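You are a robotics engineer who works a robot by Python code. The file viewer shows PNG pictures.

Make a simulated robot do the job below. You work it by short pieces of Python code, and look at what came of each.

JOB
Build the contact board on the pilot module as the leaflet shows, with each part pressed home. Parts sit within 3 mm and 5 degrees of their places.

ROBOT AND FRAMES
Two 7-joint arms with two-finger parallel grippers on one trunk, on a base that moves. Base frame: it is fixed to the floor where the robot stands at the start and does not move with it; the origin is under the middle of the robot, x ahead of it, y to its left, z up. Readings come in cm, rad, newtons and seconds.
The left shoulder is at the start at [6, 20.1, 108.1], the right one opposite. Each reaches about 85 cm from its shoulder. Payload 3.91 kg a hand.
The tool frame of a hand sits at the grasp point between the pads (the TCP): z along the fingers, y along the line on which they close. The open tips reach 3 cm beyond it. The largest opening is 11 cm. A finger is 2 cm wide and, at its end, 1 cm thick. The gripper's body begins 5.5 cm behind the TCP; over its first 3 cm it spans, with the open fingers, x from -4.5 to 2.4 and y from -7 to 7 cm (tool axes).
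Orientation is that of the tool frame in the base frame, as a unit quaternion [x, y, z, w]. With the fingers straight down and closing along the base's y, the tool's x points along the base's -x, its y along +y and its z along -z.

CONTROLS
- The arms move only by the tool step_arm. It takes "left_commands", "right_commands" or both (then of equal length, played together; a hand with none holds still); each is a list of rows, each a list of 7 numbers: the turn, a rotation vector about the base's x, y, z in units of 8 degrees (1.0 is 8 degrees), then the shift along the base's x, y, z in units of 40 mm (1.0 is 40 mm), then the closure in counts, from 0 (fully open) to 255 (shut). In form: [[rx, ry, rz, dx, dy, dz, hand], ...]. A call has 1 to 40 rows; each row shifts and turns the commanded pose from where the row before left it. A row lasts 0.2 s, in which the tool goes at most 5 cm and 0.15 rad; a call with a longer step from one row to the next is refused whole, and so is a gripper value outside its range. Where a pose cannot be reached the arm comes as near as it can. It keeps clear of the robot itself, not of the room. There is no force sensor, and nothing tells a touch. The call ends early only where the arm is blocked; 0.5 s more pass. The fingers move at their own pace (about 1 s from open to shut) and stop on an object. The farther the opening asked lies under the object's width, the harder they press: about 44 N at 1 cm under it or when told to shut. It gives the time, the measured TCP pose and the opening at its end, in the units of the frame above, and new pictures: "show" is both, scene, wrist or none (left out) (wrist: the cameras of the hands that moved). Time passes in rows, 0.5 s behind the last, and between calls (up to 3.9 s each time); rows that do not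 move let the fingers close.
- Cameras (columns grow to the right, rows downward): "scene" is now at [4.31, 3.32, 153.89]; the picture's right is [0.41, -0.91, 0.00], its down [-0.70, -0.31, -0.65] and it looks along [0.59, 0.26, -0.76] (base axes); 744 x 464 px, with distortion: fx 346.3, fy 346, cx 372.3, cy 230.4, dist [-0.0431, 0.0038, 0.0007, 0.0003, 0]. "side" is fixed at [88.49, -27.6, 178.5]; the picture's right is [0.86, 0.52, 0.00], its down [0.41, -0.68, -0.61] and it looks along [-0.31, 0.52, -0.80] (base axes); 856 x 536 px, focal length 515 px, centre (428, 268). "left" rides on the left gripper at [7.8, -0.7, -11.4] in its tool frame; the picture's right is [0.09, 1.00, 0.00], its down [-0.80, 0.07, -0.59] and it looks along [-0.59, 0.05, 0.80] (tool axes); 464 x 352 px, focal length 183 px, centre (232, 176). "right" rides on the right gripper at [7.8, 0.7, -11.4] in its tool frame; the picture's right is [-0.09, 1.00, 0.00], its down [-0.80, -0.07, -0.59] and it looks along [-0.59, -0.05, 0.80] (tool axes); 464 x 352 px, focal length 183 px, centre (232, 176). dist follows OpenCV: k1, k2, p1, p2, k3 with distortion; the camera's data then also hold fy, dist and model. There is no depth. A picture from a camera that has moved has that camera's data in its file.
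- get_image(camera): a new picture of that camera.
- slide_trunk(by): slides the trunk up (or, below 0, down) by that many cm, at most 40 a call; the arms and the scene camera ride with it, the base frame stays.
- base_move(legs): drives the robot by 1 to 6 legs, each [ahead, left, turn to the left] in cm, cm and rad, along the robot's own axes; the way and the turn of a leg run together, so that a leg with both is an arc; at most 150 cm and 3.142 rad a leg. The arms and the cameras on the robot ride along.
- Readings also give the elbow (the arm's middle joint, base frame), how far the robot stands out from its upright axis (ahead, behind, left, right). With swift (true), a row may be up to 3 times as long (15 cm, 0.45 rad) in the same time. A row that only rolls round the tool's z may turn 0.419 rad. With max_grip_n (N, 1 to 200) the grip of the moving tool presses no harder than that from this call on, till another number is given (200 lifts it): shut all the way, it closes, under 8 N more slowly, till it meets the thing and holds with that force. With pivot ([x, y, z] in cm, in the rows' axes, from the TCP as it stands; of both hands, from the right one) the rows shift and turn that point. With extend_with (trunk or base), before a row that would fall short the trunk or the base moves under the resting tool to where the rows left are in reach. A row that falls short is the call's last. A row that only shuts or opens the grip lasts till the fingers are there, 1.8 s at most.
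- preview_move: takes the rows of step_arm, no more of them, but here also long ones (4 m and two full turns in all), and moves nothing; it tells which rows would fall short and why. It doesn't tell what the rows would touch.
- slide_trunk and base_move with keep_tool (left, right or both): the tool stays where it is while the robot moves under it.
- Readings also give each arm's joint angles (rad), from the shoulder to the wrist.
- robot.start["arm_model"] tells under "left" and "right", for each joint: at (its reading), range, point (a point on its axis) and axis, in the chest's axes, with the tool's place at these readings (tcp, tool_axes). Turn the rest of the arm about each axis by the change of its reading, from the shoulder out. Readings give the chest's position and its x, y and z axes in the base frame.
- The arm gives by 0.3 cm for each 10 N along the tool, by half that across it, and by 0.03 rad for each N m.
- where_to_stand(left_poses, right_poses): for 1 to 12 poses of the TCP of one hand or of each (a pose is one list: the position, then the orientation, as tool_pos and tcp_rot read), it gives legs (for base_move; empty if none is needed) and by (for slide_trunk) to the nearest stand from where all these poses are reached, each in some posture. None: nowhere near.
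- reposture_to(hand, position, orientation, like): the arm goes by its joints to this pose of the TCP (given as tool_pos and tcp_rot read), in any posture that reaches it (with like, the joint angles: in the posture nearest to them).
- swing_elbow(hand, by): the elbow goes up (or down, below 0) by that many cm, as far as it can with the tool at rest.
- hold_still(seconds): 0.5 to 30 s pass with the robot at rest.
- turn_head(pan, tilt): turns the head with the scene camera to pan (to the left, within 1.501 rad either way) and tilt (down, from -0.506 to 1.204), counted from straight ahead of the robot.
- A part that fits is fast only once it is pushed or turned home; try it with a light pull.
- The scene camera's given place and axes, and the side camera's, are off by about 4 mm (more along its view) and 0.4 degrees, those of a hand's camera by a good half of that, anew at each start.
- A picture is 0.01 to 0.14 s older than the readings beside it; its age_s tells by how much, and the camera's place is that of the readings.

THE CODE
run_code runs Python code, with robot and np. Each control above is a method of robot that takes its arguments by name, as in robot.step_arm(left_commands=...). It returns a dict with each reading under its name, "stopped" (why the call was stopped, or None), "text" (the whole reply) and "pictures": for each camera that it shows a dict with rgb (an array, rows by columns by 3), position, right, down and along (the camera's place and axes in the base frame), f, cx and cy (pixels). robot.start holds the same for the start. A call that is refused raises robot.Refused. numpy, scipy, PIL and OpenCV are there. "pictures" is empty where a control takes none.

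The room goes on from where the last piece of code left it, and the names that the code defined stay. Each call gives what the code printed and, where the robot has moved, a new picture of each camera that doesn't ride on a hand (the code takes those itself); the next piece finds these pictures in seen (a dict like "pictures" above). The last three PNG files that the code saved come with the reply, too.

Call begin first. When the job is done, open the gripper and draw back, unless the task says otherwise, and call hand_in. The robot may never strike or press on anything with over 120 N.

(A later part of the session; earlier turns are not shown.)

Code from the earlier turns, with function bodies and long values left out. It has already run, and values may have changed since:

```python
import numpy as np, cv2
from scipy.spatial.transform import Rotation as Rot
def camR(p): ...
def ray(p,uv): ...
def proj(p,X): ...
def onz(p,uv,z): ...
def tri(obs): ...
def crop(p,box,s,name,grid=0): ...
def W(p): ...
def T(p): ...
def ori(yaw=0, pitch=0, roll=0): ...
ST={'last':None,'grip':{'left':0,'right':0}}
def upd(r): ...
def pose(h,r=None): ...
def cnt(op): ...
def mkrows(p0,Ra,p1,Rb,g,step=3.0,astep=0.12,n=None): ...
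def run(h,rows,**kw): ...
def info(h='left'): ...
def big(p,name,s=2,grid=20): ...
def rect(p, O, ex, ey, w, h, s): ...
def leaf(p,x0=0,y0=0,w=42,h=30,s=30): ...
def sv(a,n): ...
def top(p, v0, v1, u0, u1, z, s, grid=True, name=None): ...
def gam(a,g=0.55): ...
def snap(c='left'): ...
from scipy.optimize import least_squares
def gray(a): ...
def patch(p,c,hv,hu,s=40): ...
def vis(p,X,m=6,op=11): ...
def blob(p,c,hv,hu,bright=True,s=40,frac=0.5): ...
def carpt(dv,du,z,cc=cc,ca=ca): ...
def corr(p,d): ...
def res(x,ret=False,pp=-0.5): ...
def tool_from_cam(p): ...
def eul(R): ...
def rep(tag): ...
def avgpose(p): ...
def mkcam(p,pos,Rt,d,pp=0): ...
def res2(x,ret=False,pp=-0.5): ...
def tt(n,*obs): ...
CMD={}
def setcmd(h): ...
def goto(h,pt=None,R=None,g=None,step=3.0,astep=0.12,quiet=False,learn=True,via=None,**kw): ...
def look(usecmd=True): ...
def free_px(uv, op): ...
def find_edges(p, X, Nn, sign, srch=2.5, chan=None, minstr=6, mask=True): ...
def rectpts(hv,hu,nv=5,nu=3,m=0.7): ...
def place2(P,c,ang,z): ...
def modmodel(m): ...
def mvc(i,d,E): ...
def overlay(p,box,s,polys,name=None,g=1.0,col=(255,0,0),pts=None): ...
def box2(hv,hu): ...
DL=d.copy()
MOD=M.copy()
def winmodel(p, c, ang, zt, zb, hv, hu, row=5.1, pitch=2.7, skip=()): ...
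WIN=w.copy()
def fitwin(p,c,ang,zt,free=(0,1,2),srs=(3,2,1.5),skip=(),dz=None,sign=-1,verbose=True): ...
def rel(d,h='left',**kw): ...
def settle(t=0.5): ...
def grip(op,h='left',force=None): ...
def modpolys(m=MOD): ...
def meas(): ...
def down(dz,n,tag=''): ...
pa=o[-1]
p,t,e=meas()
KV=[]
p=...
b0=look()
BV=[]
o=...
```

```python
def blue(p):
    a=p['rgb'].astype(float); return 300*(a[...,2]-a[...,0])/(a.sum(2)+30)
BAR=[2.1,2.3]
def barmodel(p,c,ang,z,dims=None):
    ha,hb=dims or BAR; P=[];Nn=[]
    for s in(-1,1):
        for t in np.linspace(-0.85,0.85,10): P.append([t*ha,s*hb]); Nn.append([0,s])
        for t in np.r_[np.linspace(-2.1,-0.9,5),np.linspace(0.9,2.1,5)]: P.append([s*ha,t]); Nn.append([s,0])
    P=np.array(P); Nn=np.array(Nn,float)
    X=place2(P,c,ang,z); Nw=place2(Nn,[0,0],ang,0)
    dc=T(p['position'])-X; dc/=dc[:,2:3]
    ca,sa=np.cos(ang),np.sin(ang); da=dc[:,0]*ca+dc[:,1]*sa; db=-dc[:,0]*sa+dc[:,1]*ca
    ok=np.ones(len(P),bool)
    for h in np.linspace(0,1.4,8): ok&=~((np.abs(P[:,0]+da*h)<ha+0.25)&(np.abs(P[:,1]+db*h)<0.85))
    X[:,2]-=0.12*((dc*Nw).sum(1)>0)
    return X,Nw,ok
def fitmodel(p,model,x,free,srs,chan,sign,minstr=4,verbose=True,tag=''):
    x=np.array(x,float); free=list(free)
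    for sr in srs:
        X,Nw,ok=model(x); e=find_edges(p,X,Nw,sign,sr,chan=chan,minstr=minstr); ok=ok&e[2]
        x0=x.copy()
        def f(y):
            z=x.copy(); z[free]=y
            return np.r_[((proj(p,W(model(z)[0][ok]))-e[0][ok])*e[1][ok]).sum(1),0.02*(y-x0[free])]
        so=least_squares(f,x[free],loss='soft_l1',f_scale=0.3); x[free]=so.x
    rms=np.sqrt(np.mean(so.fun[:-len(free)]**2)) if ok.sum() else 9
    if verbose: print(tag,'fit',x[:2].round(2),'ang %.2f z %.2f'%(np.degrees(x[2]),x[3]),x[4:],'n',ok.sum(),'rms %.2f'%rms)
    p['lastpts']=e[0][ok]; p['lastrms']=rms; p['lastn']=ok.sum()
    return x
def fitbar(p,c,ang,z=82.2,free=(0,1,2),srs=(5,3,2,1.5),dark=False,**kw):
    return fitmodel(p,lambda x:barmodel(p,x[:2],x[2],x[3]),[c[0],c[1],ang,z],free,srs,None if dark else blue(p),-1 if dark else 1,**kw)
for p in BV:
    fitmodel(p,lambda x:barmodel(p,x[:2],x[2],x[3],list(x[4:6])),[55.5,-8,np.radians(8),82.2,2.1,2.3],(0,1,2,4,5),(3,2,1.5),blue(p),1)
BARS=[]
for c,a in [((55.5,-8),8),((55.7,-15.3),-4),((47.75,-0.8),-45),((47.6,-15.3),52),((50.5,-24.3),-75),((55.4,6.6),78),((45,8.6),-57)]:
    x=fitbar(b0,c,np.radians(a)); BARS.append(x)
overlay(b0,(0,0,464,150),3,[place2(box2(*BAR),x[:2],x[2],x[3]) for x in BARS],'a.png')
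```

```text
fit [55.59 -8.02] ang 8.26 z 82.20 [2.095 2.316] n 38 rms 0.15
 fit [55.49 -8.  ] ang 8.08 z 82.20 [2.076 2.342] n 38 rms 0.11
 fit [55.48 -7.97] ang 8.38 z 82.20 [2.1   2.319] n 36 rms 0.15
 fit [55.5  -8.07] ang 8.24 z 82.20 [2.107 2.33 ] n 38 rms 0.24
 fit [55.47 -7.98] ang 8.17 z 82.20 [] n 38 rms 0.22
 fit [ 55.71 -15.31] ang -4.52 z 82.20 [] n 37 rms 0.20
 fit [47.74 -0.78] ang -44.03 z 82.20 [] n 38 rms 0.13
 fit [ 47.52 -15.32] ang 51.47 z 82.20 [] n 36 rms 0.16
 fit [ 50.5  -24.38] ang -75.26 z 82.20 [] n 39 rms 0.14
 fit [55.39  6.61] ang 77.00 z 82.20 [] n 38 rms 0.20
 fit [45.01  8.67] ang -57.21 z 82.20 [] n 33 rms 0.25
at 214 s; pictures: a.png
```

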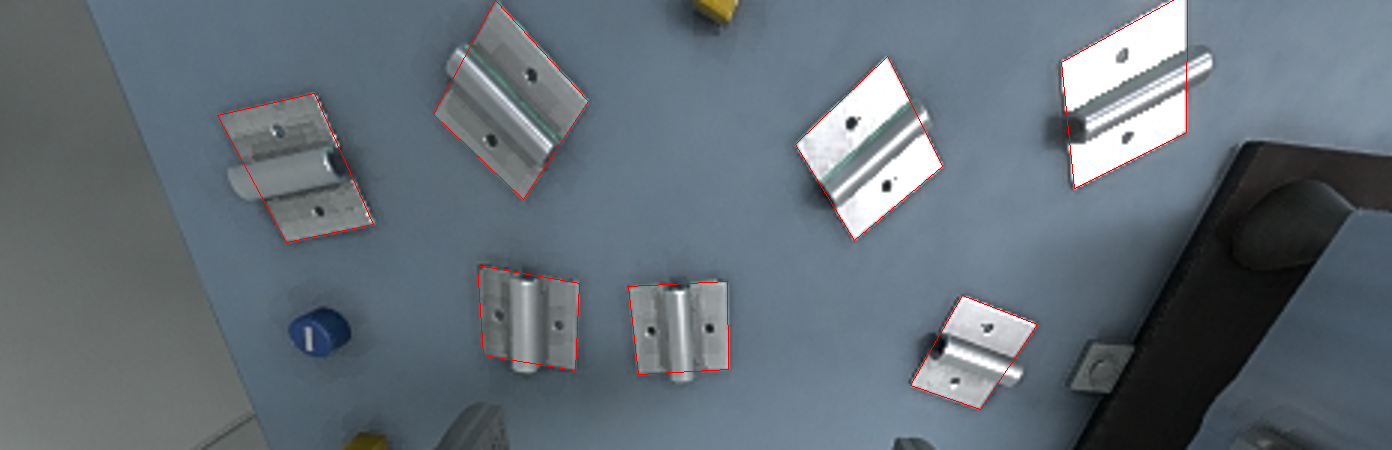

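```python
BAR=[2.095,2.325]
def inhand(p,x):
    # part pose x=(v,u,ang,z) -> (ahead, left, below, dang) of the tool
    pos,R=p['tool']; d=R.inv().apply(W([x[0],x[1],x[3]])-pos)
    return np.array([-d[0],d[1],d[2],np.degrees(x[2])-eul(R)[0]])
def fromhand(p,ih):
    pos,R=p['tool']; X=T(pos+R.apply([-ih[0],ih[1],ih[2]])); return np.array([X[0],X[1],np.radians(eul(R)[0]+ih[3]),X[2]])
def turn(dy): return Rot.from_euler('z',dy,degrees=True)*CMD['left'][1]
def servo(p,x,dz,off=(0,0)):
    t=T(p['tool'][0]); e=eul(p['tool'][1]); dy=np.degrees(x[2])-e[0]
    d=x[:2]-t[:2]+np.array(off)
    assert np.linalg.norm(d)<2.5 and abs(dy)<15,(d,dy)
    goto('left',T(CMD['left'][0])+[d[0],d[1],dz],turn(dy),step=1.0,quiet=True); settle()
    return d
def pickbar(x,zhi=90,zg=85.25,via=None):
    goto('left',[x[0],x[1],zhi],ori(np.degrees(x[2]),0),g=cnt(3.0),via=via); settle()
    p=look(); x=fitbar(p,x[:2],x[2],tag='hi'); assert p['lastn']>15 and p['lastrms']<0.6
    servo(p,x,87.2-zhi)
    p=look(); x=fitbar(p,x[:2],x[2],srs=(3,2,1.5),tag='lo'); assert p['lastn']>12 and p['lastrms']<0.6
    d=servo(p,x,zg-87.2); print('last corr',d)
    p0=look(); x=fitbar(p0,x[:2],x[2],srs=(3,2,1.5),tag='pre'); print(inhand(p0,x))
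    r=grip(0,force=25); assert 0.85<r['left_opening']<1.45
    p1=look(); x=fitbar(p1,x[:2],x[2],srs=(3,2,1.5),tag='held'); ih=inhand(p1,x); print('in hand',ih)
    rel([0,0,3],step=1,quiet=True); settle()
    p2=look(); x=fromhand(p2,ih); x=fitbar(p2,x[:2],x[2],z=x[3],srs=(3,2,1.5),tag='lifted'); ih2=inhand(p2,x); print('in hand',ih2)
    assert p2['lastn']>12 and p2['lastrms']<0.6
    ST['pick']=[overlay(q,(180,95,290,185),4,[],None,pts=q['lastpts']) for q in (p0,p1,p2)]
    sv(np.hstack(ST['pick']),'a.png')
    return ih2
ih=pickbar(BARS[0],via=[([55,-5,92],None)])
```

```text
left at [55.42 -7.81 90.1 ] err [-0.05  0.18  0.1 ] ypr [8.1 0.1 0.2] op 2.98 q [-0.73  1.12  0.01  1.59 -0.42  0.71  1.23] elb [ 45.  10. 134.]
hi fit [55.64 -8.04] ang 8.39 z 82.20 [] n 25 rms 0.17
lo fit [55.66 -8.03] ang 8.57 z 82.20 [] n 19 rms 0.18
last corr [0.073 0.006]
pre fit [55.58 -8.11] ang 8.29 z 82.20 [] n 16 rms 0.10
[-0.169 -0.047  3.043 -0.481]
opening 1.11
held fit [55.59 -8.05] ang 9.03 z 82.20 [] n 15 rms 0.12
in hand [-0.13   0.015  3.028  0.198]
lifted fit [55.54 -8.1 ] ang 7.57 z 85.24 [] n 16 rms 0.18
in hand [-0.173 -0.037  3.028 -1.089]
at 224 s; pictures: scene, side, a.png
```

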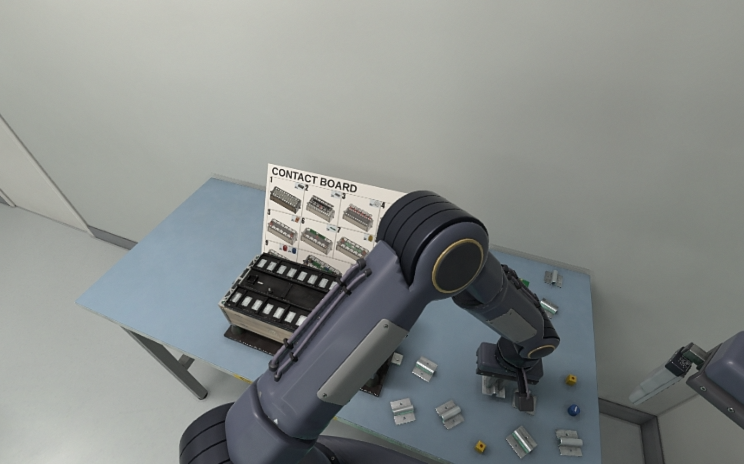

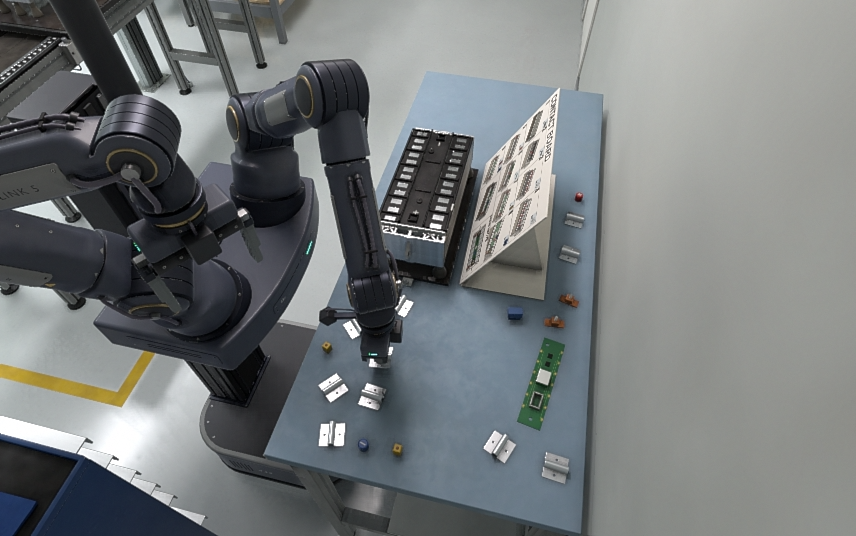

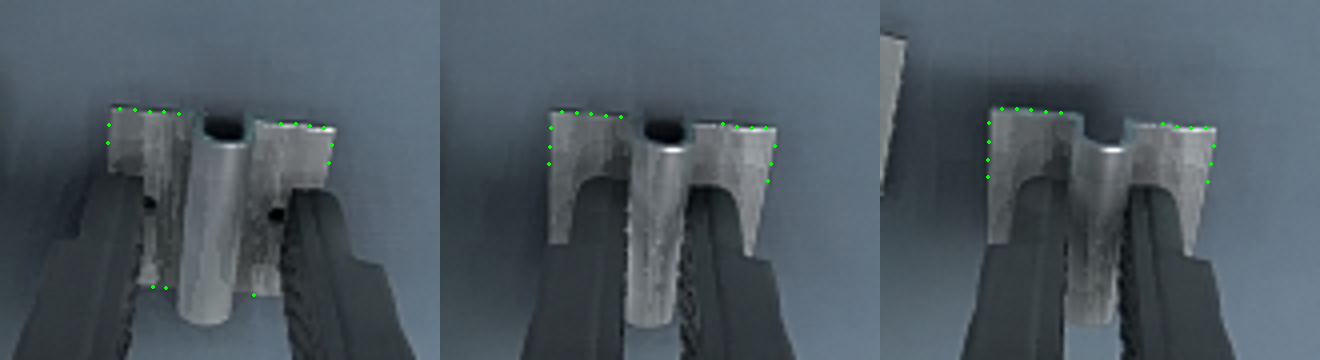

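```python
COV=set()   # covered windows (row,k)
def register(p,hide=(196,112,275,190),verbose=True,free=(0,1),z=95.97):
    def mdl(x):
        X,Nw,ok=winmodel(p,x[:2],x[2],x[3],x[3]-0.1,WIN[5],WIN[6],skip=COV)
        uv=proj(p,W(X))
        if hide: ok=ok&~((uv[:,0]>hide[0])&(uv[:,0]<hide[2])&(uv[:,1]>hide[1])&(uv[:,1]<hide[3]))
        return X,Nw,ok
    x=fitmodel(p,mdl,[MOD[0],MOD[1],MOD[2],z],free,(3,2,1.5),None,-1,minstr=10,verbose=False)
    off=x[:2]-MOD[:2]
    if verbose: print('register off',off.round(2),'ang %.2f z %.2f'%(np.degrees(x[2]),x[3]),'n',p['lastn'],'rms %.2f'%p['lastrms'])
    return off
def pocket(row,j):
    b=(j-2.5)*5.4 if row==1 else (j-2)*5.4
    return place2(np.array([[row*5.1,b]]),MOD[:2],MOD[2],0)[0,:2]
def hover(c,ih,z=101.5,yaw=0,first=True,hide=(196,112,275,190),via=None):
    a=np.radians(yaw); tgt=np.array(c)-np.array([ih[0]*np.cos(a)-ih[1]*np.sin(a),ih[0]*np.sin(a)+ih[1]*np.cos(a)])
    if first:
        t=T(CMD['left'][0])
        if via is None: via=[([t[0],t[1],max(t[2],104)],None),([tgt[0],tgt[1],104],ori(yaw,0))]
        goto('left',[tgt[0],tgt[1],z],ori(yaw,0),via=via); settle()
    p=look(); off=register(p,hide); t=T(p['tool'][0]); e=eul(p['tool'][1])
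    d=tgt+off-t[:2]; print('hover corr',d.round(2),e.round(2)); assert np.linalg.norm(d)<0.6
    return p,d,e
c=pocket(1,5); ih=np.array([-0.14,0,3.03,0])
p,d,e=hover(c,ih)
goto('left',T(CMD['left'][0])+[d[0],d[1],-1.1],turn(-e[0]),step=0.6,quiet=True); settle()
p,d,e=hover(c,ih,first=False)
overlay(p,(130,60,340,200),6,[place2(box2(*BAR),c,0,96.3)],'a.png',g=0.7,pts=p['lastpts'])
```

```text
left at [ 60.43  47.47 101.67] err [-0.17 -0.24  0.17] ypr [ 0.3 -0.2  0. ] op 1.11 q [ 0.35  0.44 -0.16  1.61 -0.3   0.94 -0.33] elb [ 37.  39. 140.]
register off [0.22 0.02] ang 0.04 z 95.97 n 104 rms 0.69
hover corr [0.31 0.13] [ 0.38 -0.25 -0.06]
register off [ 0.2  -0.11] ang 0.04 z 95.97 n 74 rms 0.57
hover corr [ 0.   -0.15] [-0.11 -0.04  0.06]
at 232 s; pictures: scene, side, a.png
```

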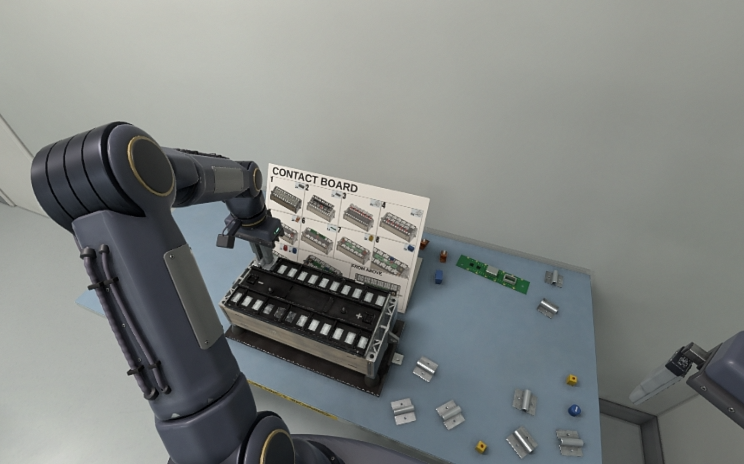

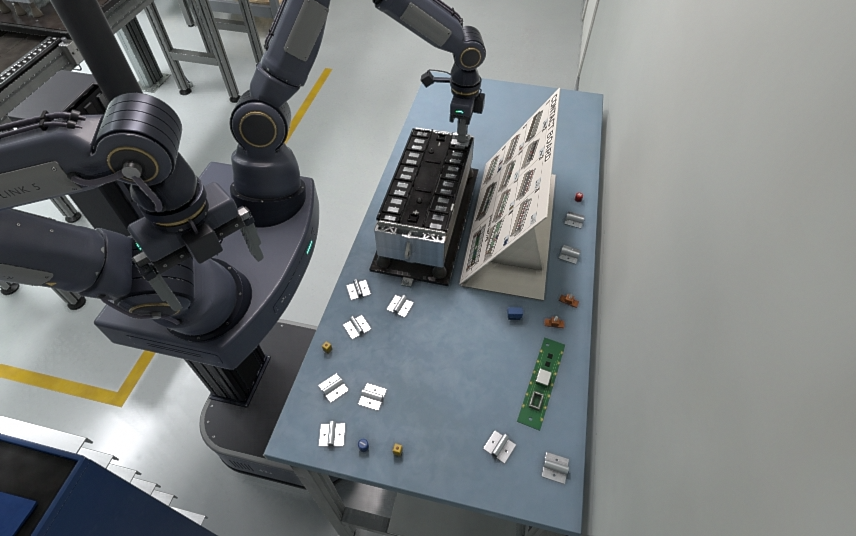

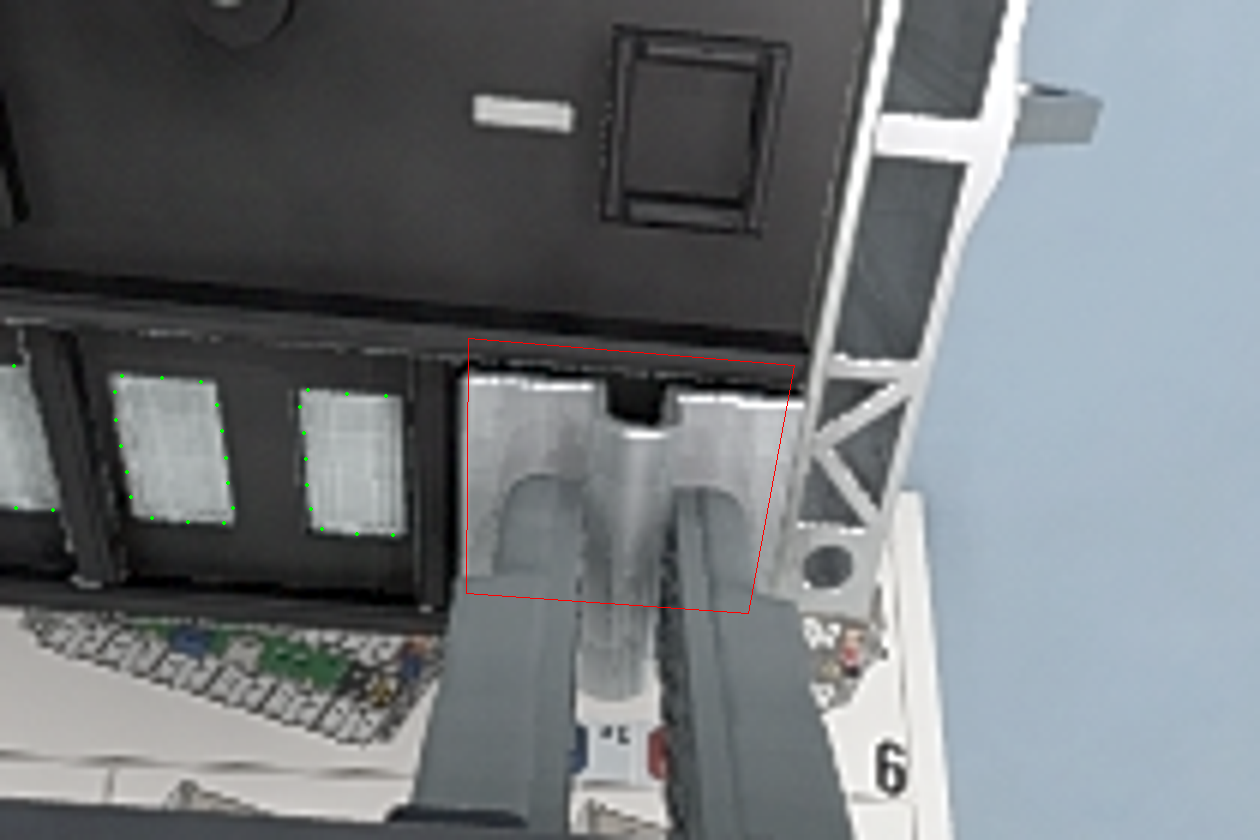

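```python
def padmodel(p,w,skip=()):
    # w: zt, zb, hv_near, hu_near, hv_far, hu_far : edges facing the camera are the window's, the others the pad's
    Xa,Nw,ok=winmodel(p,MOD[:2],MOD[2],w[0],w[0],w[2],w[3],skip=skip)
    Xb,_,_=winmodel(p,MOD[:2],MOD[2],w[1],w[1],w[4],w[5],skip=skip)
    dc=T(p['position'])-Xa; sl=(dc*Nw).sum(1)/dc[:,2]
    return np.where((sl>0.1)[:,None],Xa,Xb),Nw,ok
def pert(p,E):
    pos,R=p['tool']; pos=pos+E[:3]; R=Rot.from_rotvec(E[3:])*R
    q=mkcam(p['raw'],pos,R,DL,-0.5); q['tool']=(pos,R); q['raw']=p['raw']; q['op']=p['op']; return q
w=np.array([96.05,95.95,1.2,0.8,1.2,0.8]); EK=np.zeros((len(KV),6))
for sr in (2,1.5,1.5):
    ED=[]
    for q,E in zip(KV,EK):
        q=pert(q,E); X,Nw,ok=padmodel(q,w); e=find_edges(q,X,Nw,-1,sr,minstr=10); ED.append((e[0],e[1],e[2]&ok))
    def r5(x):
        EE=x[6:].reshape(-1,6); o=[]
        for q,E,e in zip(KV,EE,ED):
            X=padmodel(q,x[:6])[0]; o.append(((proj(pert(q,E),W(X[e[2]]))-e[0][e[2]])*e[1][e[2]]).sum(1)/0.5)
        return np.r_[np.concatenate(o),EE[:,:3].ravel()/0.05,EE[:,3:].ravel()/0.0013]
    s5=least_squares(r5,np.r_[w,EK.ravel()],loss='soft_l1',x_scale='jac',max_nfev=10); w=s5.x[:6]; EK=s5.x[6:].reshape(-1,6); print(w,np.std(s5.fun)*0.5)
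print(T(EK[:,:3]),np.degrees(EK[:,3:]))
PAD=w.copy(); KR=[pert(q,E) for q,E in zip(KV,EK)]
EXTRA=[]   # further edge models: f(p)->(X,N,ok,sign)
def register(p,hide=(196,112,275,190),verbose=True,srs=(3,2,1.5)):
    E=np.zeros(6)
    for sr in srs:
        q=pert(p,E); X,Nw,ok=padmodel(q,PAD,COV); sg=-np.ones(len(X))
        for f in EXTRA:
            a,b,c_,s_=f(q); X=np.vstack([X,a]); Nw=np.vstack([Nw,b]); ok=np.r_[ok,c_]; sg=np.r_[sg,np.broadcast_to(s_,len(a))]
        e=find_edges(q,X,Nw,sg,sr,minstr=10); uv=proj(q,W(X)); ok=ok&e[2]
        if hide: ok&=~((uv[:,0]>hide[0])&(uv[:,0]<hide[2])&(uv[:,1]>hide[1])&(uv[:,1]<hide[3]))
        XW=W(X[ok])
        f=lambda E: np.r_[((proj(pert(p,E),XW)-e[0][ok])*e[1][ok]).sum(1)/0.6,E[:3]/0.07,E[3:]/0.0013]
        so=least_squares(f,E,loss='soft_l1',x_scale='jac'); E=so.x
    q=pert(p,E); q['lastpts']=e[0][ok]; q['lastn']=ok.sum(); q['lastrms']=np.std(so.fun[:-6])*0.6
    sd=np.sqrt(np.diag(np.linalg.inv(so.jac.T@so.jac)))
    if verbose: print('register',T(E[:3]).round(2),np.degrees(E[3:]).round(2),'n',ok.sum(),'rms %.2f'%q['lastrms'],'sd',sd[:3].round(2),'tool',T(q['tool'][0]).round(2))
    return q
def hover(c,ih,z=101.5,yaw=0,first=True,hide=(196,112,275,190),via=None):
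    a=np.radians(yaw); tgt=np.array(c)-np.array([ih[0]*np.cos(a)-ih[1]*np.sin(a),ih[0]*np.sin(a)+ih[1]*np.cos(a)])
    if first:
        t=T(CMD['left'][0])
        if via is None: via=[([t[0],t[1],max(t[2],104)],None),([tgt[0],tgt[1],104],ori(yaw,0))]
        goto('left',[tgt[0],tgt[1],z],ori(yaw,0),via=via); settle()
    p=register(look(),hide); pos,R=p['tool']; e=eul(R)
    X=T(pos+R.apply([-ih[0],ih[1],ih[2]]))
    d=np.array(c)-X[:2]; print('hover corr',d.round(2),e.round(2)); assert np.linalg.norm(d)<0.7
    return p,d,e
p,d,e=hover(c,ih,first=False)
overlay(p,(0,0,340,200),4,[place2(box2(*BAR),c,0,96.3)],'a.png',g=0.7,pts=p['lastpts'])
```

```text
[96.009 95.854  1.197  0.796  1.215  0.781] 0.3474020087660255
[96.013 95.854  1.198  0.797  1.216  0.778] 0.3451953225392303
[96.013 95.852  1.198  0.797  1.216  0.778] 0.3467289658196576
[[ 0.014 -0.029  0.036]
 [ 0.004  0.02  -0.02 ]
 [-0.048  0.062 -0.008]
 [-0.025  0.101 -0.092]
 [-0.057 -0.019  0.039]
 [ 0.089 -0.068  0.07 ]
 [-0.008 -0.044 -0.038]] [[ 0.022 -0.002  0.03 ]
 [ 0.069  0.003  0.042]
 [-0.003 -0.031 -0.03 ]
 [ 0.019  0.015 -0.069]
 [ 0.004  0.002 -0.005]
 [-0.01  -0.016  0.045]
 [-0.007  0.033 -0.023]]
register [-0.09  0.06 -0.11] [-0.02 -0.01 -0.15] n 83 rms 0.37 sd [0.01 0.02 0.03] tool [ 60.71  47.82 100.26]
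hover corr [-0.1  -0.11] [-0.26 -0.04  0.04]
at 232 s; pictures: a.png
```

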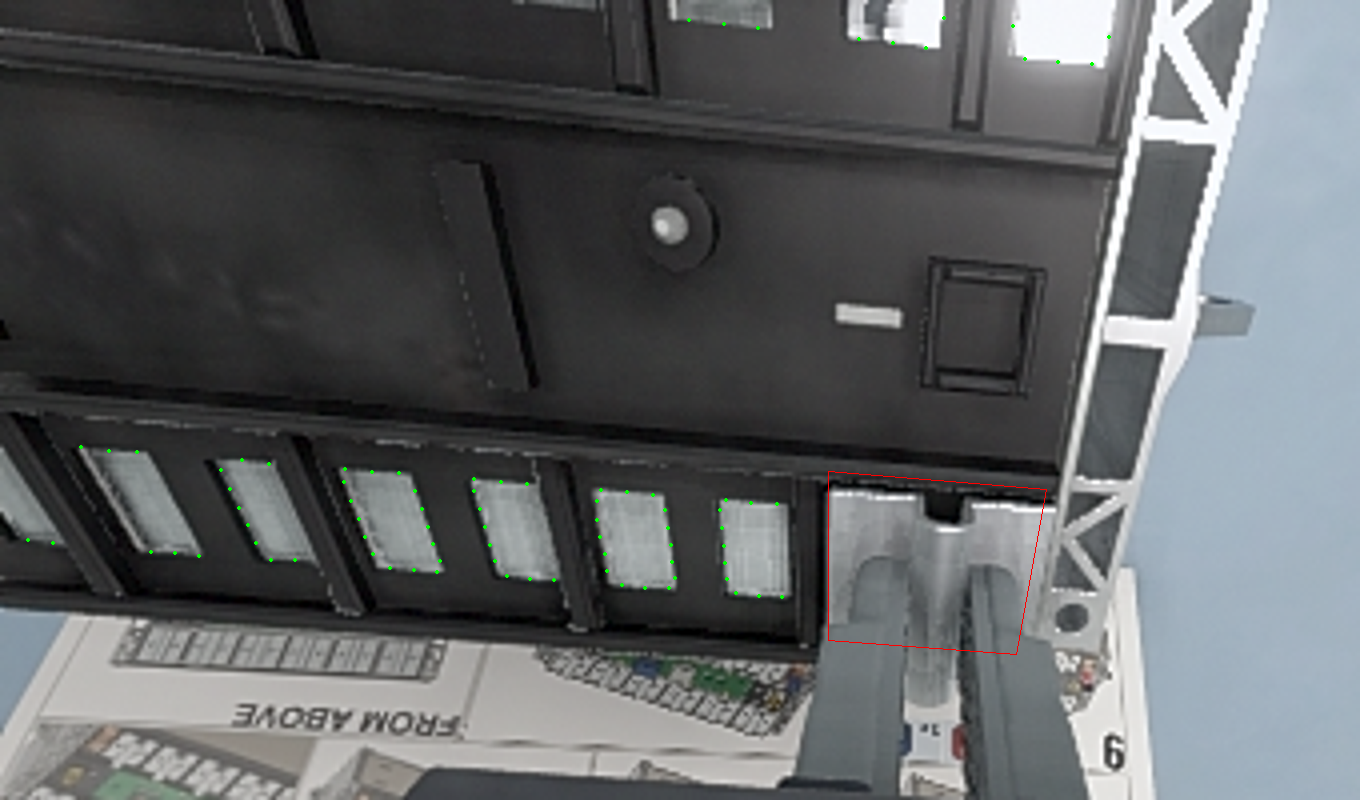

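```python
def rdown(dz,n,hide=(196,112,275,190),tag=''):
    out=[]
    for i in range(n):
        rel([0,0,-dz],step=0.25,learn=False,quiet=True); 
        p=register(look(usecmd=False),hide,verbose=False); t=T(p['tool'][0]); e=eul(p['tool'][1]); c=T(CMD['left'][0]); out.append(p)
        print(tag,'cmd z %.2f'%c[2],'tool',t.round(2),'dz %.2f'%(t[2]-c[2]),'ypr',e.round(2),'op',p['op'],'n',p['lastn'],'rms %.2f'%p['lastrms'])
    return out
goto('left',T(CMD['left'][0])+[d[0],d[1],0],turn(-e[0]),step=0.6,quiet=True,learn=False)
o=rdown(0.25,7)
sv(np.hstack([overlay(q,(180,95,290,185),4,[place2(box2(*BAR),c,0,96.3)],None) for q in (o[1],o[3],o[-1])]),'a.png')
```

```text
cmd z 100.16 tool [ 60.63  47.73 100.03] dz -0.13 ypr [-0.28 -0.06 -0.01] op 1.11 n 84 rms 0.38
 cmd z 99.91 tool [60.68 47.71 99.84] dz -0.07 ypr [-0.19 -0.06  0.01] op 1.11 n 83 rms 0.34
 cmd z 99.66 tool [60.68 47.74 99.54] dz -0.12 ypr [-0.26 -0.02  0.02] op 1.11 n 82 rms 0.41
 cmd z 99.41 tool [60.66 47.73 99.4 ] dz -0.01 ypr [-0.16 -0.02  0.06] op 1.11 n 75 rms 0.32
 cmd z 99.16 tool [60.65 47.67 99.24] dz 0.08 ypr [-0.24 -0.02  0.05] op 1.11 n 76 rms 0.33
 cmd z 98.91 tool [60.65 47.67 99.24] dz 0.33 ypr [-0.24 -0.02  0.06] op 1.11 n 76 rms 0.32
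 cmd z 98.66 tool [60.65 47.67 99.23] dz 0.57 ypr [-0.25 -0.02  0.09] op 1.11 n 77 rms 0.33
at 236 s; pictures: scene, side, a.png
```

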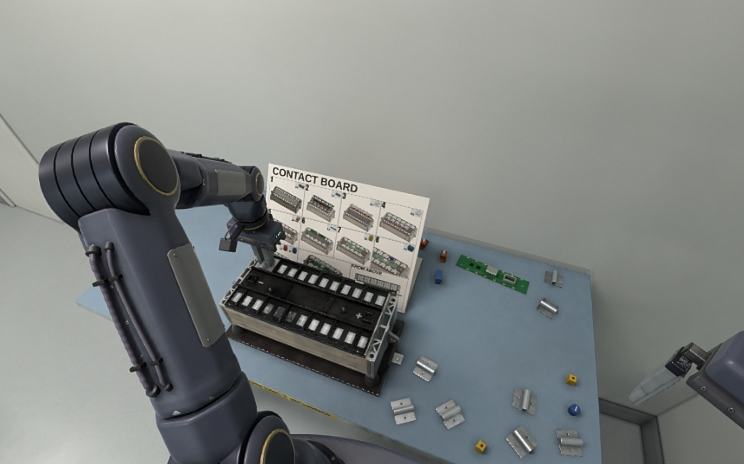

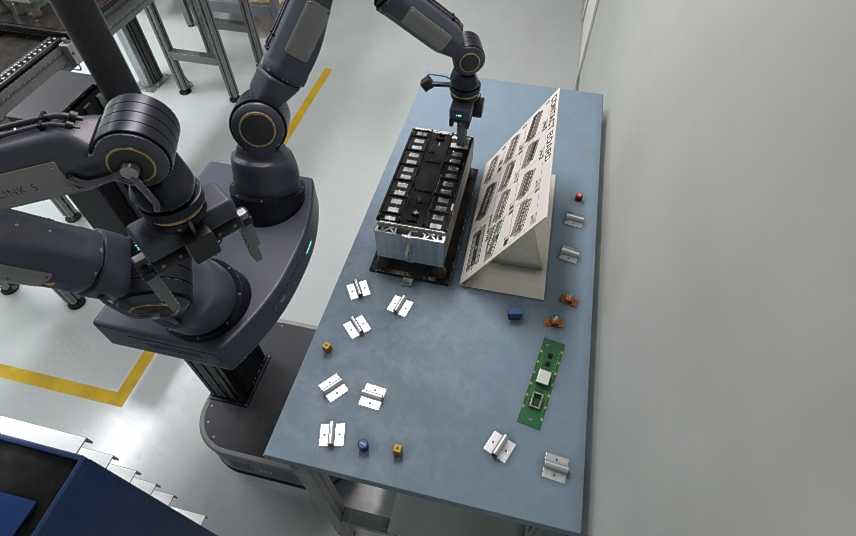

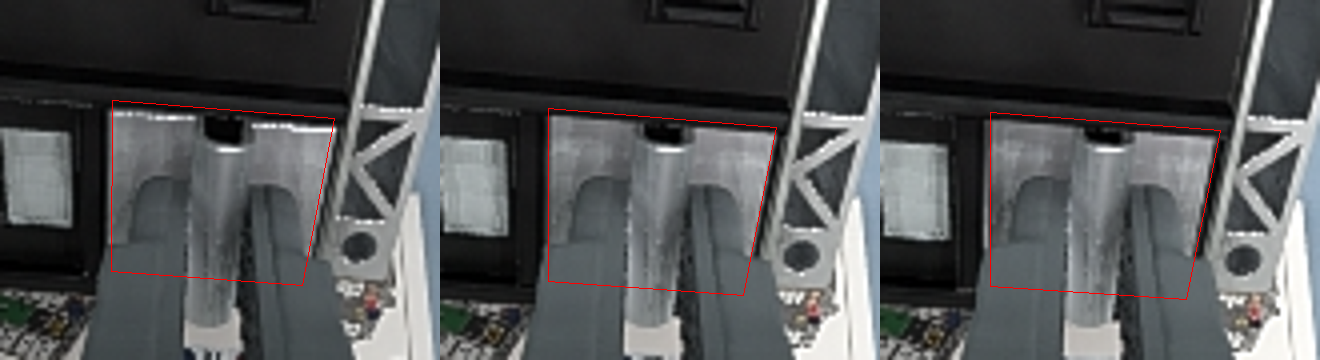

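```python
o=rdown(0.3,1)
o2=rdown(-0.95,1,tag='up')+rdown(-0.1,2,tag='up')
```

```text
cmd z 98.36 tool [60.65 47.67 99.23] dz 0.87 ypr [-0.24 -0.01  0.14] op 1.11 n 76 rms 0.30
up cmd z 99.31 tool [60.65 47.68 99.23] dz -0.08 ypr [-0.26 -0.04  0.06] op 1.11 n 78 rms 0.32
up cmd z 99.41 tool [60.63 47.69 99.27] dz -0.14 ypr [-0.19 -0.06  0.07] op 1.11 n 75 rms 0.30
up cmd z 99.51 tool [60.65 47.68 99.23] dz -0.28 ypr [-0.24 -0.02 -0.02] op 1.11 n 76 rms 0.31
at 239 s; pictures: scene, side
```

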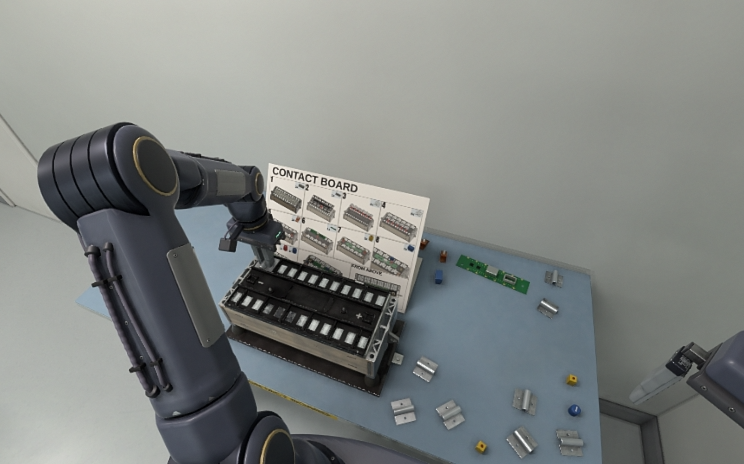

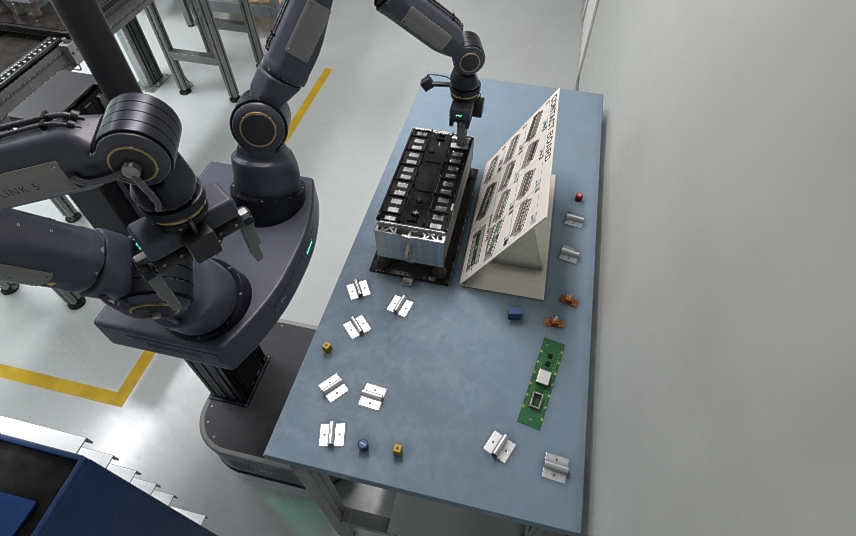

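```python
o=rdown(1.0,1)
rel([0,0,0.75],learn=False,quiet=True,step=0.4)
grip(2.2)
rel([0,0,2.5],step=0.8,learn=False,quiet=True); grip(6); 
COV|={(1,10),(1,11)}
p=register(look(),None)
x=fitbar(p,c,0,z=96.21,dark=True,srs=(2,1.5)); print('offset',x[:2]-c)
overlay(p,(130,60,340,200),6,[place2(box2(*BAR),c,0,96.21)],'b.png',g=0.7,pts=p['lastpts'])
def totable(x,zhi=90):
    t=T(CMD['left'][0]); return [([t[0],t[1],104],None),([54,4,104],None),([x[0],x[1],98],ori(np.degrees(x[2]),0))]
ih=pickbar(BARS[1],via=totable(BARS[1]))
```

```text
cmd z 98.51 tool [60.64 47.67 99.25] dz 0.74 ypr [-0.23  0.11  0.12] op 1.11 n 76 rms 0.31
opening 2.17
opening 5.99
register [-0.05  0.05 -0.13] [-0.02 -0.01 -0.19] n 95 rms 0.33 sd [0.01 0.01 0.03] tool [ 60.67  47.75 101.61]
 fit [60.53 47.68] ang -0.68 z 96.21 [] n 30 rms 0.35
offset [ 0.074 -0.031]
left at [ 55.62 -15.22  89.83] err [-0.08  0.09 -0.17] ypr [-4.2 -0.2  0. ] op 2.97 q [-0.77  1.26  0.1   1.34 -0.44  0.86  1.08] elb [ 46.   7. 131.]
hi fit [ 55.86 -15.43] ang -4.24 z 82.20 [] n 25 rms 0.14
lo fit [ 55.87 -15.34] ang -4.36 z 82.20 [] n 20 rms 0.20
last corr [-0.013  0.074]
pre fit [ 55.82 -15.39] ang -4.28 z 82.20 [] n 15 rms 0.20
[0.023 0.005 3.042 0.359]
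opening 1.09
held fit [ 55.83 -15.38] ang -4.22 z 82.20 [] n 15 rms 0.20
in hand [0.034 0.018 3.045 0.317]
lifted fit [ 55.72 -15.4 ] ang -4.84 z 85.23 [] n 15 rms 0.19
in hand [ 0.006 -0.03   3.046 -0.292]
at 258 s; pictures: scene, side, b.png, a.png
```

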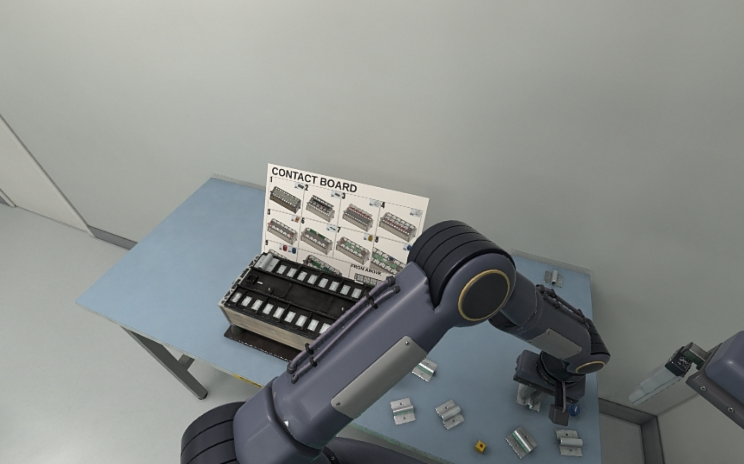

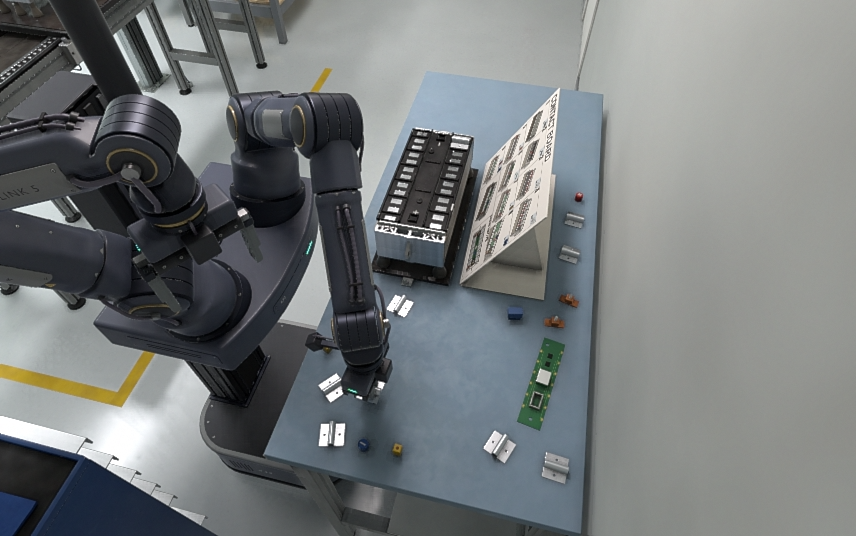

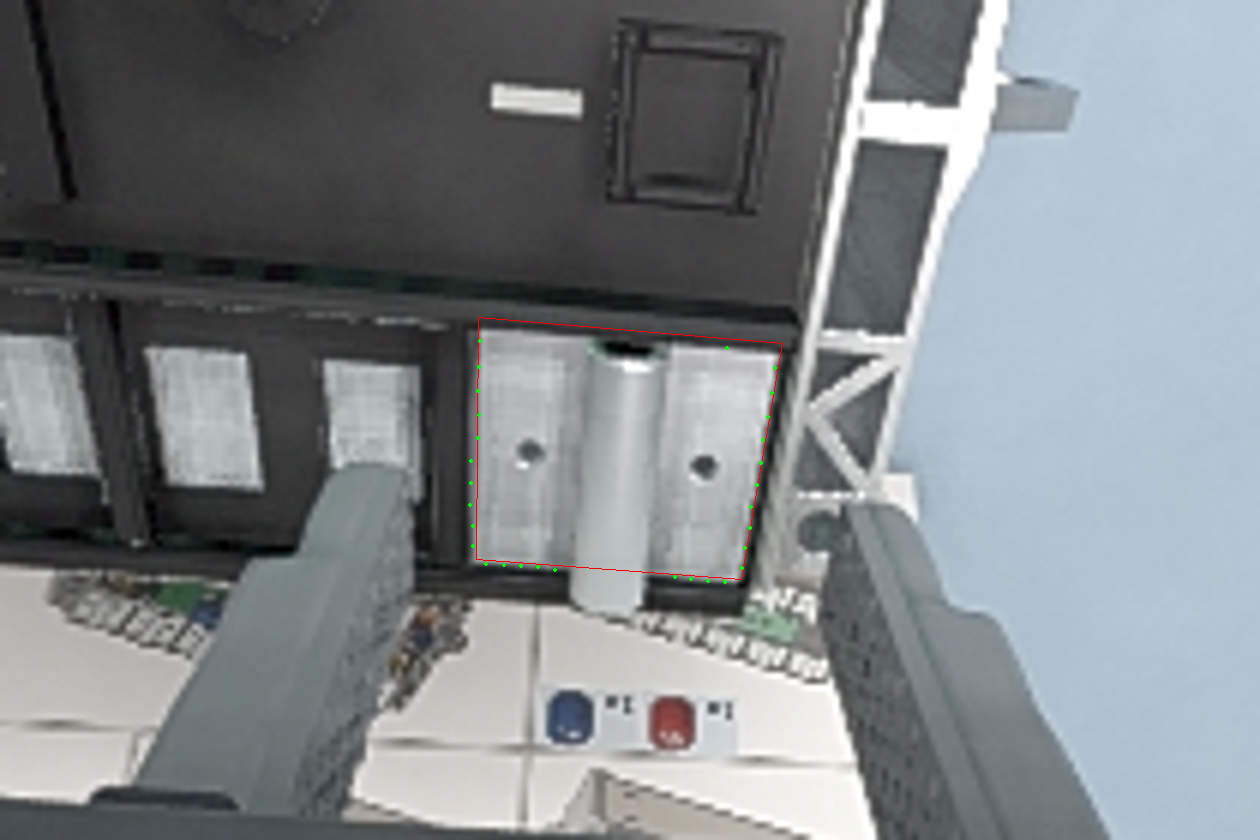

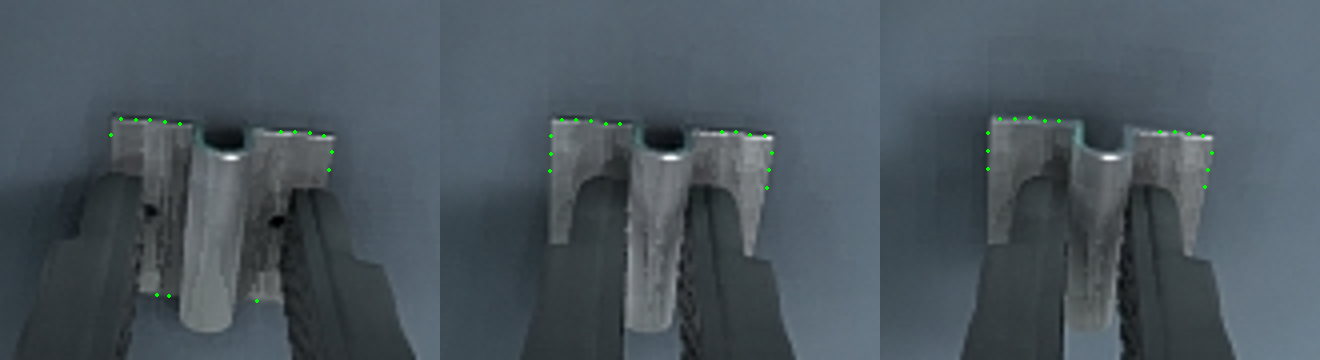

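```python
PLACED={}
def placebar(row,j,ih,via=None):
    c=pocket(row,j); ih=np.array([ih[0]+0.03,0,ih[2],0]); zs=96.21+ih[2]
    p,d,e=hover(c,ih,via=via)
    dz=100.5-T(p['tool'][0])[2]
    goto('left',T(CMD['left'][0])+[d[0],d[1],dz],turn(-e[0]),step=0.6,quiet=True); settle()
    p,d,e=hover(c,ih,first=False)
    if np.abs(d).max()>0.05: goto('left',T(CMD['left'][0])+[d[0],d[1],0],turn(-e[0]*0.5),step=0.6,quiet=True,learn=False)
    z0=T(p['tool'][0])[2]
    o=rdown(z0-zs-0.45,1)+rdown(0.3,2)
    t=T(o[-1]['tool'][0])
    assert t[2]<zs+0.3,'not down'
    o+=rdown(0.45,2); t=T(o[-1]['tool'][0]); print('seat err %.2f'%(t[2]-zs)); assert t[2]<zs+0.12,'not seated'
    rel([0,0,0.95],learn=False,quiet=True,step=0.4)
    grip(2.2)
    rel([0,0,2.5],step=0.8,learn=False,quiet=True); grip(6)
    ks=(2*j,2*j+1) if row==1 else (2*j+1,2*j+2)
    for k in ks: COV.add((row,k))
    p=register(look(),None)
    x=fitbar(p,c,0,z=96.21,dark=True,srs=(2,1.5)); print('offset',x[:2]-c); PLACED[(row,j)]=x
    ST['placed']=overlay(p,(130,60,340,200),4,[place2(box2(*BAR),c,0,96.21)],'b.png',g=0.8)
placebar(1,4,ih)
```

```text
left at [ 60.37  42.2  101.37] err [-0.06 -0.12 -0.13] ypr [ 0.1 -0.1  0.1] op 1.09 q [ 0.28  0.42 -0.11  1.72 -0.36  0.91 -0.16] elb [ 36.  38. 142.]
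register [-0.03  0.13 -0.09] [ 0.02  0.01 -0.11] n 115 rms 0.35 sd [0.01 0.01 0.02] tool [ 60.38  42.38 101.35]
hover corr [ 0.06 -0.06] [-0.03 -0.13  0.04]
register [ 0.02  0.05 -0.08] [-0.   -0.   -0.19] n 105 rms 0.37 sd [0.01 0.01 0.02] tool [ 60.46  42.36 100.51]
hover corr [-0.03 -0.05] [-0.03 -0.08  0.09]
 cmd z 99.83 tool [60.45 42.4  99.74] dz -0.10 ypr [-0.01 -0.16  0.13] op 1.09 n 101 rms 0.37
 cmd z 99.53 tool [60.43 42.36 99.42] dz -0.12 ypr [-0.02 -0.08  0.16] op 1.09 n 96 rms 0.34
 cmd z 99.23 tool [60.47 42.31 99.31] dz 0.07 ypr [-0.06 -0.    0.14] op 1.09 n 93 rms 0.33
 cmd z 98.78 tool [60.49 42.28 99.28] dz 0.50 ypr [-0.04  0.08  0.17] op 1.09 n 91 rms 0.36
 cmd z 98.33 tool [60.49 42.28 99.27] dz 0.93 ypr [-0.03  0.17  0.2 ] op 1.09 n 91 rms 0.35
seat err 0.01
opening 2.25
opening 6.0
register [-0.07  0.07 -0.13] [ 0.01  0.01 -0.06] n 112 rms 0.36 sd [0.01 0.01 0.02] tool [ 60.39  42.32 101.63]
 fit [60.54 42.31] ang 0.51 z 96.21 [] n 30 rms 0.24
offset [ 0.078 -0.006]
at 275 s; pictures: scene, side, b.png
```

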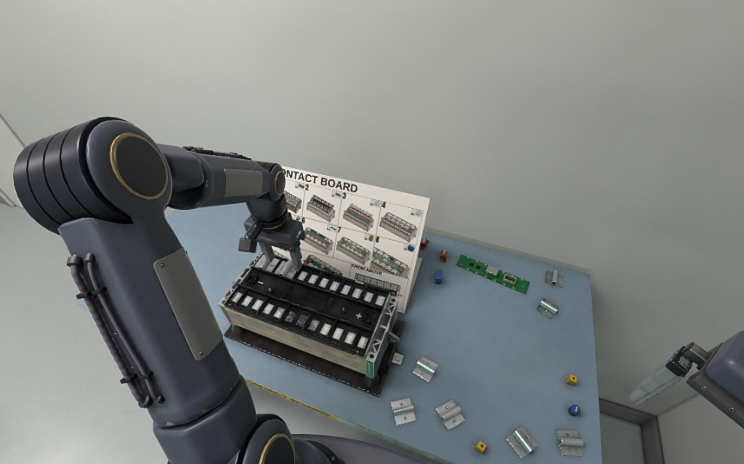

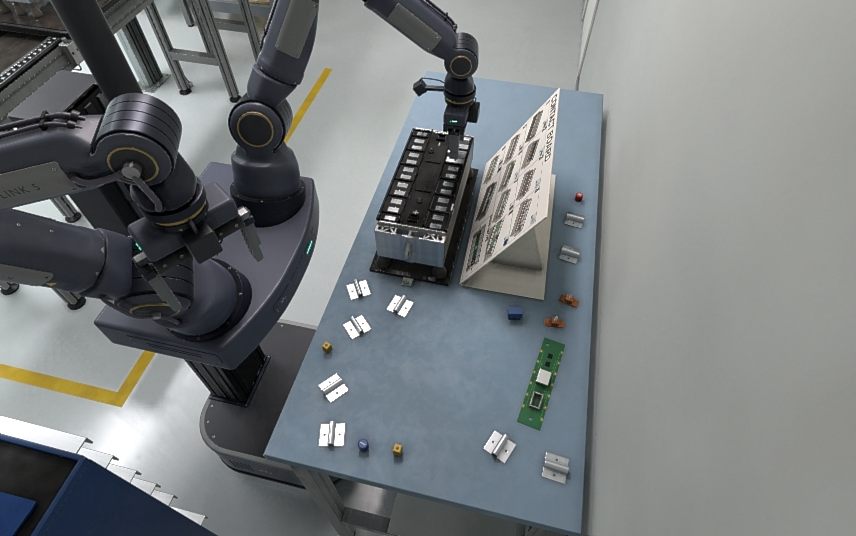

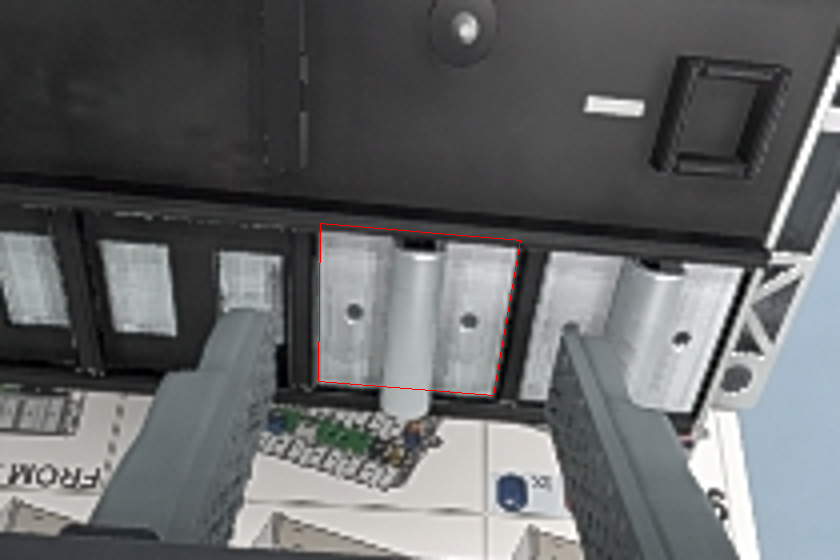

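```python
ih=pickbar(BARS[2],via=totable(BARS[2])); placebar(1,3,ih); i1=ST['placed']
ih=pickbar(BARS[3],via=totable(BARS[3])); placebar(1,2,ih); sv(np.vstack([i1,ST['placed']]),'b.png')
```

```text
left at [47.71 -0.7  89.86] err [-0.03  0.08 -0.14] ypr [-44.   -0.2   0.1] op 2.99 q [-0.62  0.97  0.13  2.   -0.78  0.55  0.68] elb [ 46.  15. 137.]
hi fit [47.85 -0.91] ang -43.86 z 82.20 [] n 26 rms 0.17
lo fit [47.93 -0.89] ang -43.92 z 82.20 [] n 18 rms 0.21
last corr [0.138 0.049]
pre fit [47.86 -0.9 ] ang -43.95 z 82.20 [] n 17 rms 0.18
[-0.062 -0.044  3.047 -0.096]
opening 1.1
held fit [47.89 -0.86] ang -43.63 z 82.20 [] n 15 rms 0.23
in hand [-0.091  0.013  3.046  0.111]
lifted fit [47.78 -0.83] ang -43.57 z 85.14 [] n 15 rms 0.19
in hand [-0.104 -0.018  3.047  0.153]
left at [ 60.6   37.03 101.53] err [0.06 0.12 0.03] ypr [-0.3 -0.  -0.1] op 1.1 q [ 0.2   0.42 -0.04  1.78 -0.41  0.9   0.  ] elb [ 36.  37. 142.]
register [ 0.07  0.06 -0.07] [ 0.03  0.02 -0.09] n 120 rms 0.38 sd [0.01 0.01 0.01] tool [ 60.63  37.03 101.44]
hover corr [-0.09 -0.11] [-0.33 -0.1  -0.12]
register [ 0.01  0.12 -0.12] [ 0.02  0.02 -0.16] n 115 rms 0.40 sd [0.01 0.01 0.01] tool [ 60.53  36.96 100.45]
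hover corr [ 0.02 -0.03] [ 0.14 -0.18 -0.11]
 cmd z 99.82 tool [60.55 36.96 99.75] dz -0.08 ypr [ 0.08 -0.04 -0.07] op 1.1 n 113 rms 0.40
 cmd z 99.52 tool [60.54 36.96 99.55] dz 0.03 ypr [ 0.03 -0.05 -0.05] op 1.1 n 110 rms 0.38
 cmd z 99.22 tool [60.56 36.97 99.34] dz 0.12 ypr [ 0.04 -0.   -0.07] op 1.1 n 104 rms 0.35
 cmd z 98.77 tool [60.61 36.89 99.28] dz 0.51 ypr [ 0.05  0.02 -0.05] op 1.1 n 100 rms 0.33
 cmd z 98.32 tool [60.61 36.89 99.28] dz 0.95 ypr [ 0.07  0.12 -0.03] op 1.1 n 100 rms 0.33
seat err 0.02
opening 2.17
opening 5.97
register [ 0.02  0.03 -0.15] [-0.02 -0.02 -0.06] n 123 rms 0.38 sd [0.01 0.01 0.02] tool [ 60.55  36.91 101.54]
 fit [60.58 36.9 ] ang 0.95 z 96.21 [] n 33 rms 0.32
offset [ 0.112 -0.014]
left at [ 47.52 -15.21  89.95] err [ 0.01  0.11 -0.05] ypr [51.5 -0.2  0.1] op 3.01 q [-1.    1.19 -0.04  1.56 -0.23  0.7   2.08] elb [ 40.   4. 134.]
hi fit [ 47.62 -15.26] ang 51.15 z 82.20 [] n 27 rms 0.19
lo fit [ 47.59 -15.35] ang 51.01 z 82.20 [] n 21 rms 0.22
last corr [-0.033 -0.108]
pre fit [ 47.62 -15.36] ang 50.73 z 82.20 [] n 17 rms 0.21
[-0.037 -0.064  3.065  0.128]
opening 1.11
held fit [ 47.6  -15.36] ang 50.38 z 82.20 [] n 15 rms 0.28
in hand [-0.046 -0.013  3.052 -0.255]
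lifted fit [ 47.57 -15.43] ang 49.43 z 85.19 [] n 15 rms 0.36
in hand [-0.072 -0.038  3.052 -1.196]
left at [ 47.58 -15.37 100.53] err [-12.93 -46.88  -0.97] ypr [50.6  0.1  0.1] op 1.11 q [-0.75  1.03  0.4   1.52 -0.61  1.05  2.33] elb [ 44.  11. 137.]
numpy/_core/_methods.py:222: RuntimeWarning: Degrees of freedom <= 0 for slice
  ret = _var(a, axis=axis, dtype=dtype, out=out, ddof=ddof,
numpy/_core/_methods.py:180: RuntimeWarning: invalid value encountered in divide
  arrmean = um.true_divide(arrmean, div, out=arrmean,
numpy/_core/_methods.py:214: RuntimeWarning: invalid value encountered in scalar divide
  ret = ret.dtype.type(ret / rcount)
register [0. 0. 0.] [0. 0. 0.] n 0 rms nan sd [0.07 0.07 0.07] tool [ 47.59 -15.39 100.47]
hover corr [12.91 46.93] [50.64  0.07  0.17]
Traceback (most recent call last):
  File "code45", line 3, in <module>
    ih=pickbar(BARS[3],via=totable(BARS[3])); placebar(1,2,ih); sv(np.vstack([i1,ST['placed']]),'b.png')
                                              ~~~~~~~~^^^^^^^^
  File "code44", line 5, in placebar
    p,d,e=hover(c,ih,via=via)
          ~~~~~^^^^^^^^^^^^^^
  File "code40", line 48, in hover
    d=np.array(c)-X[:2]; print('hover corr',d.round(2),e.round(2)); assert np.linalg.norm(d)<0.7
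                                                                           ^^^^^^^^^^^^^^^^^^^^^
AssertionError
at 319 s; pictures: scene, side, b.png, a.png
```

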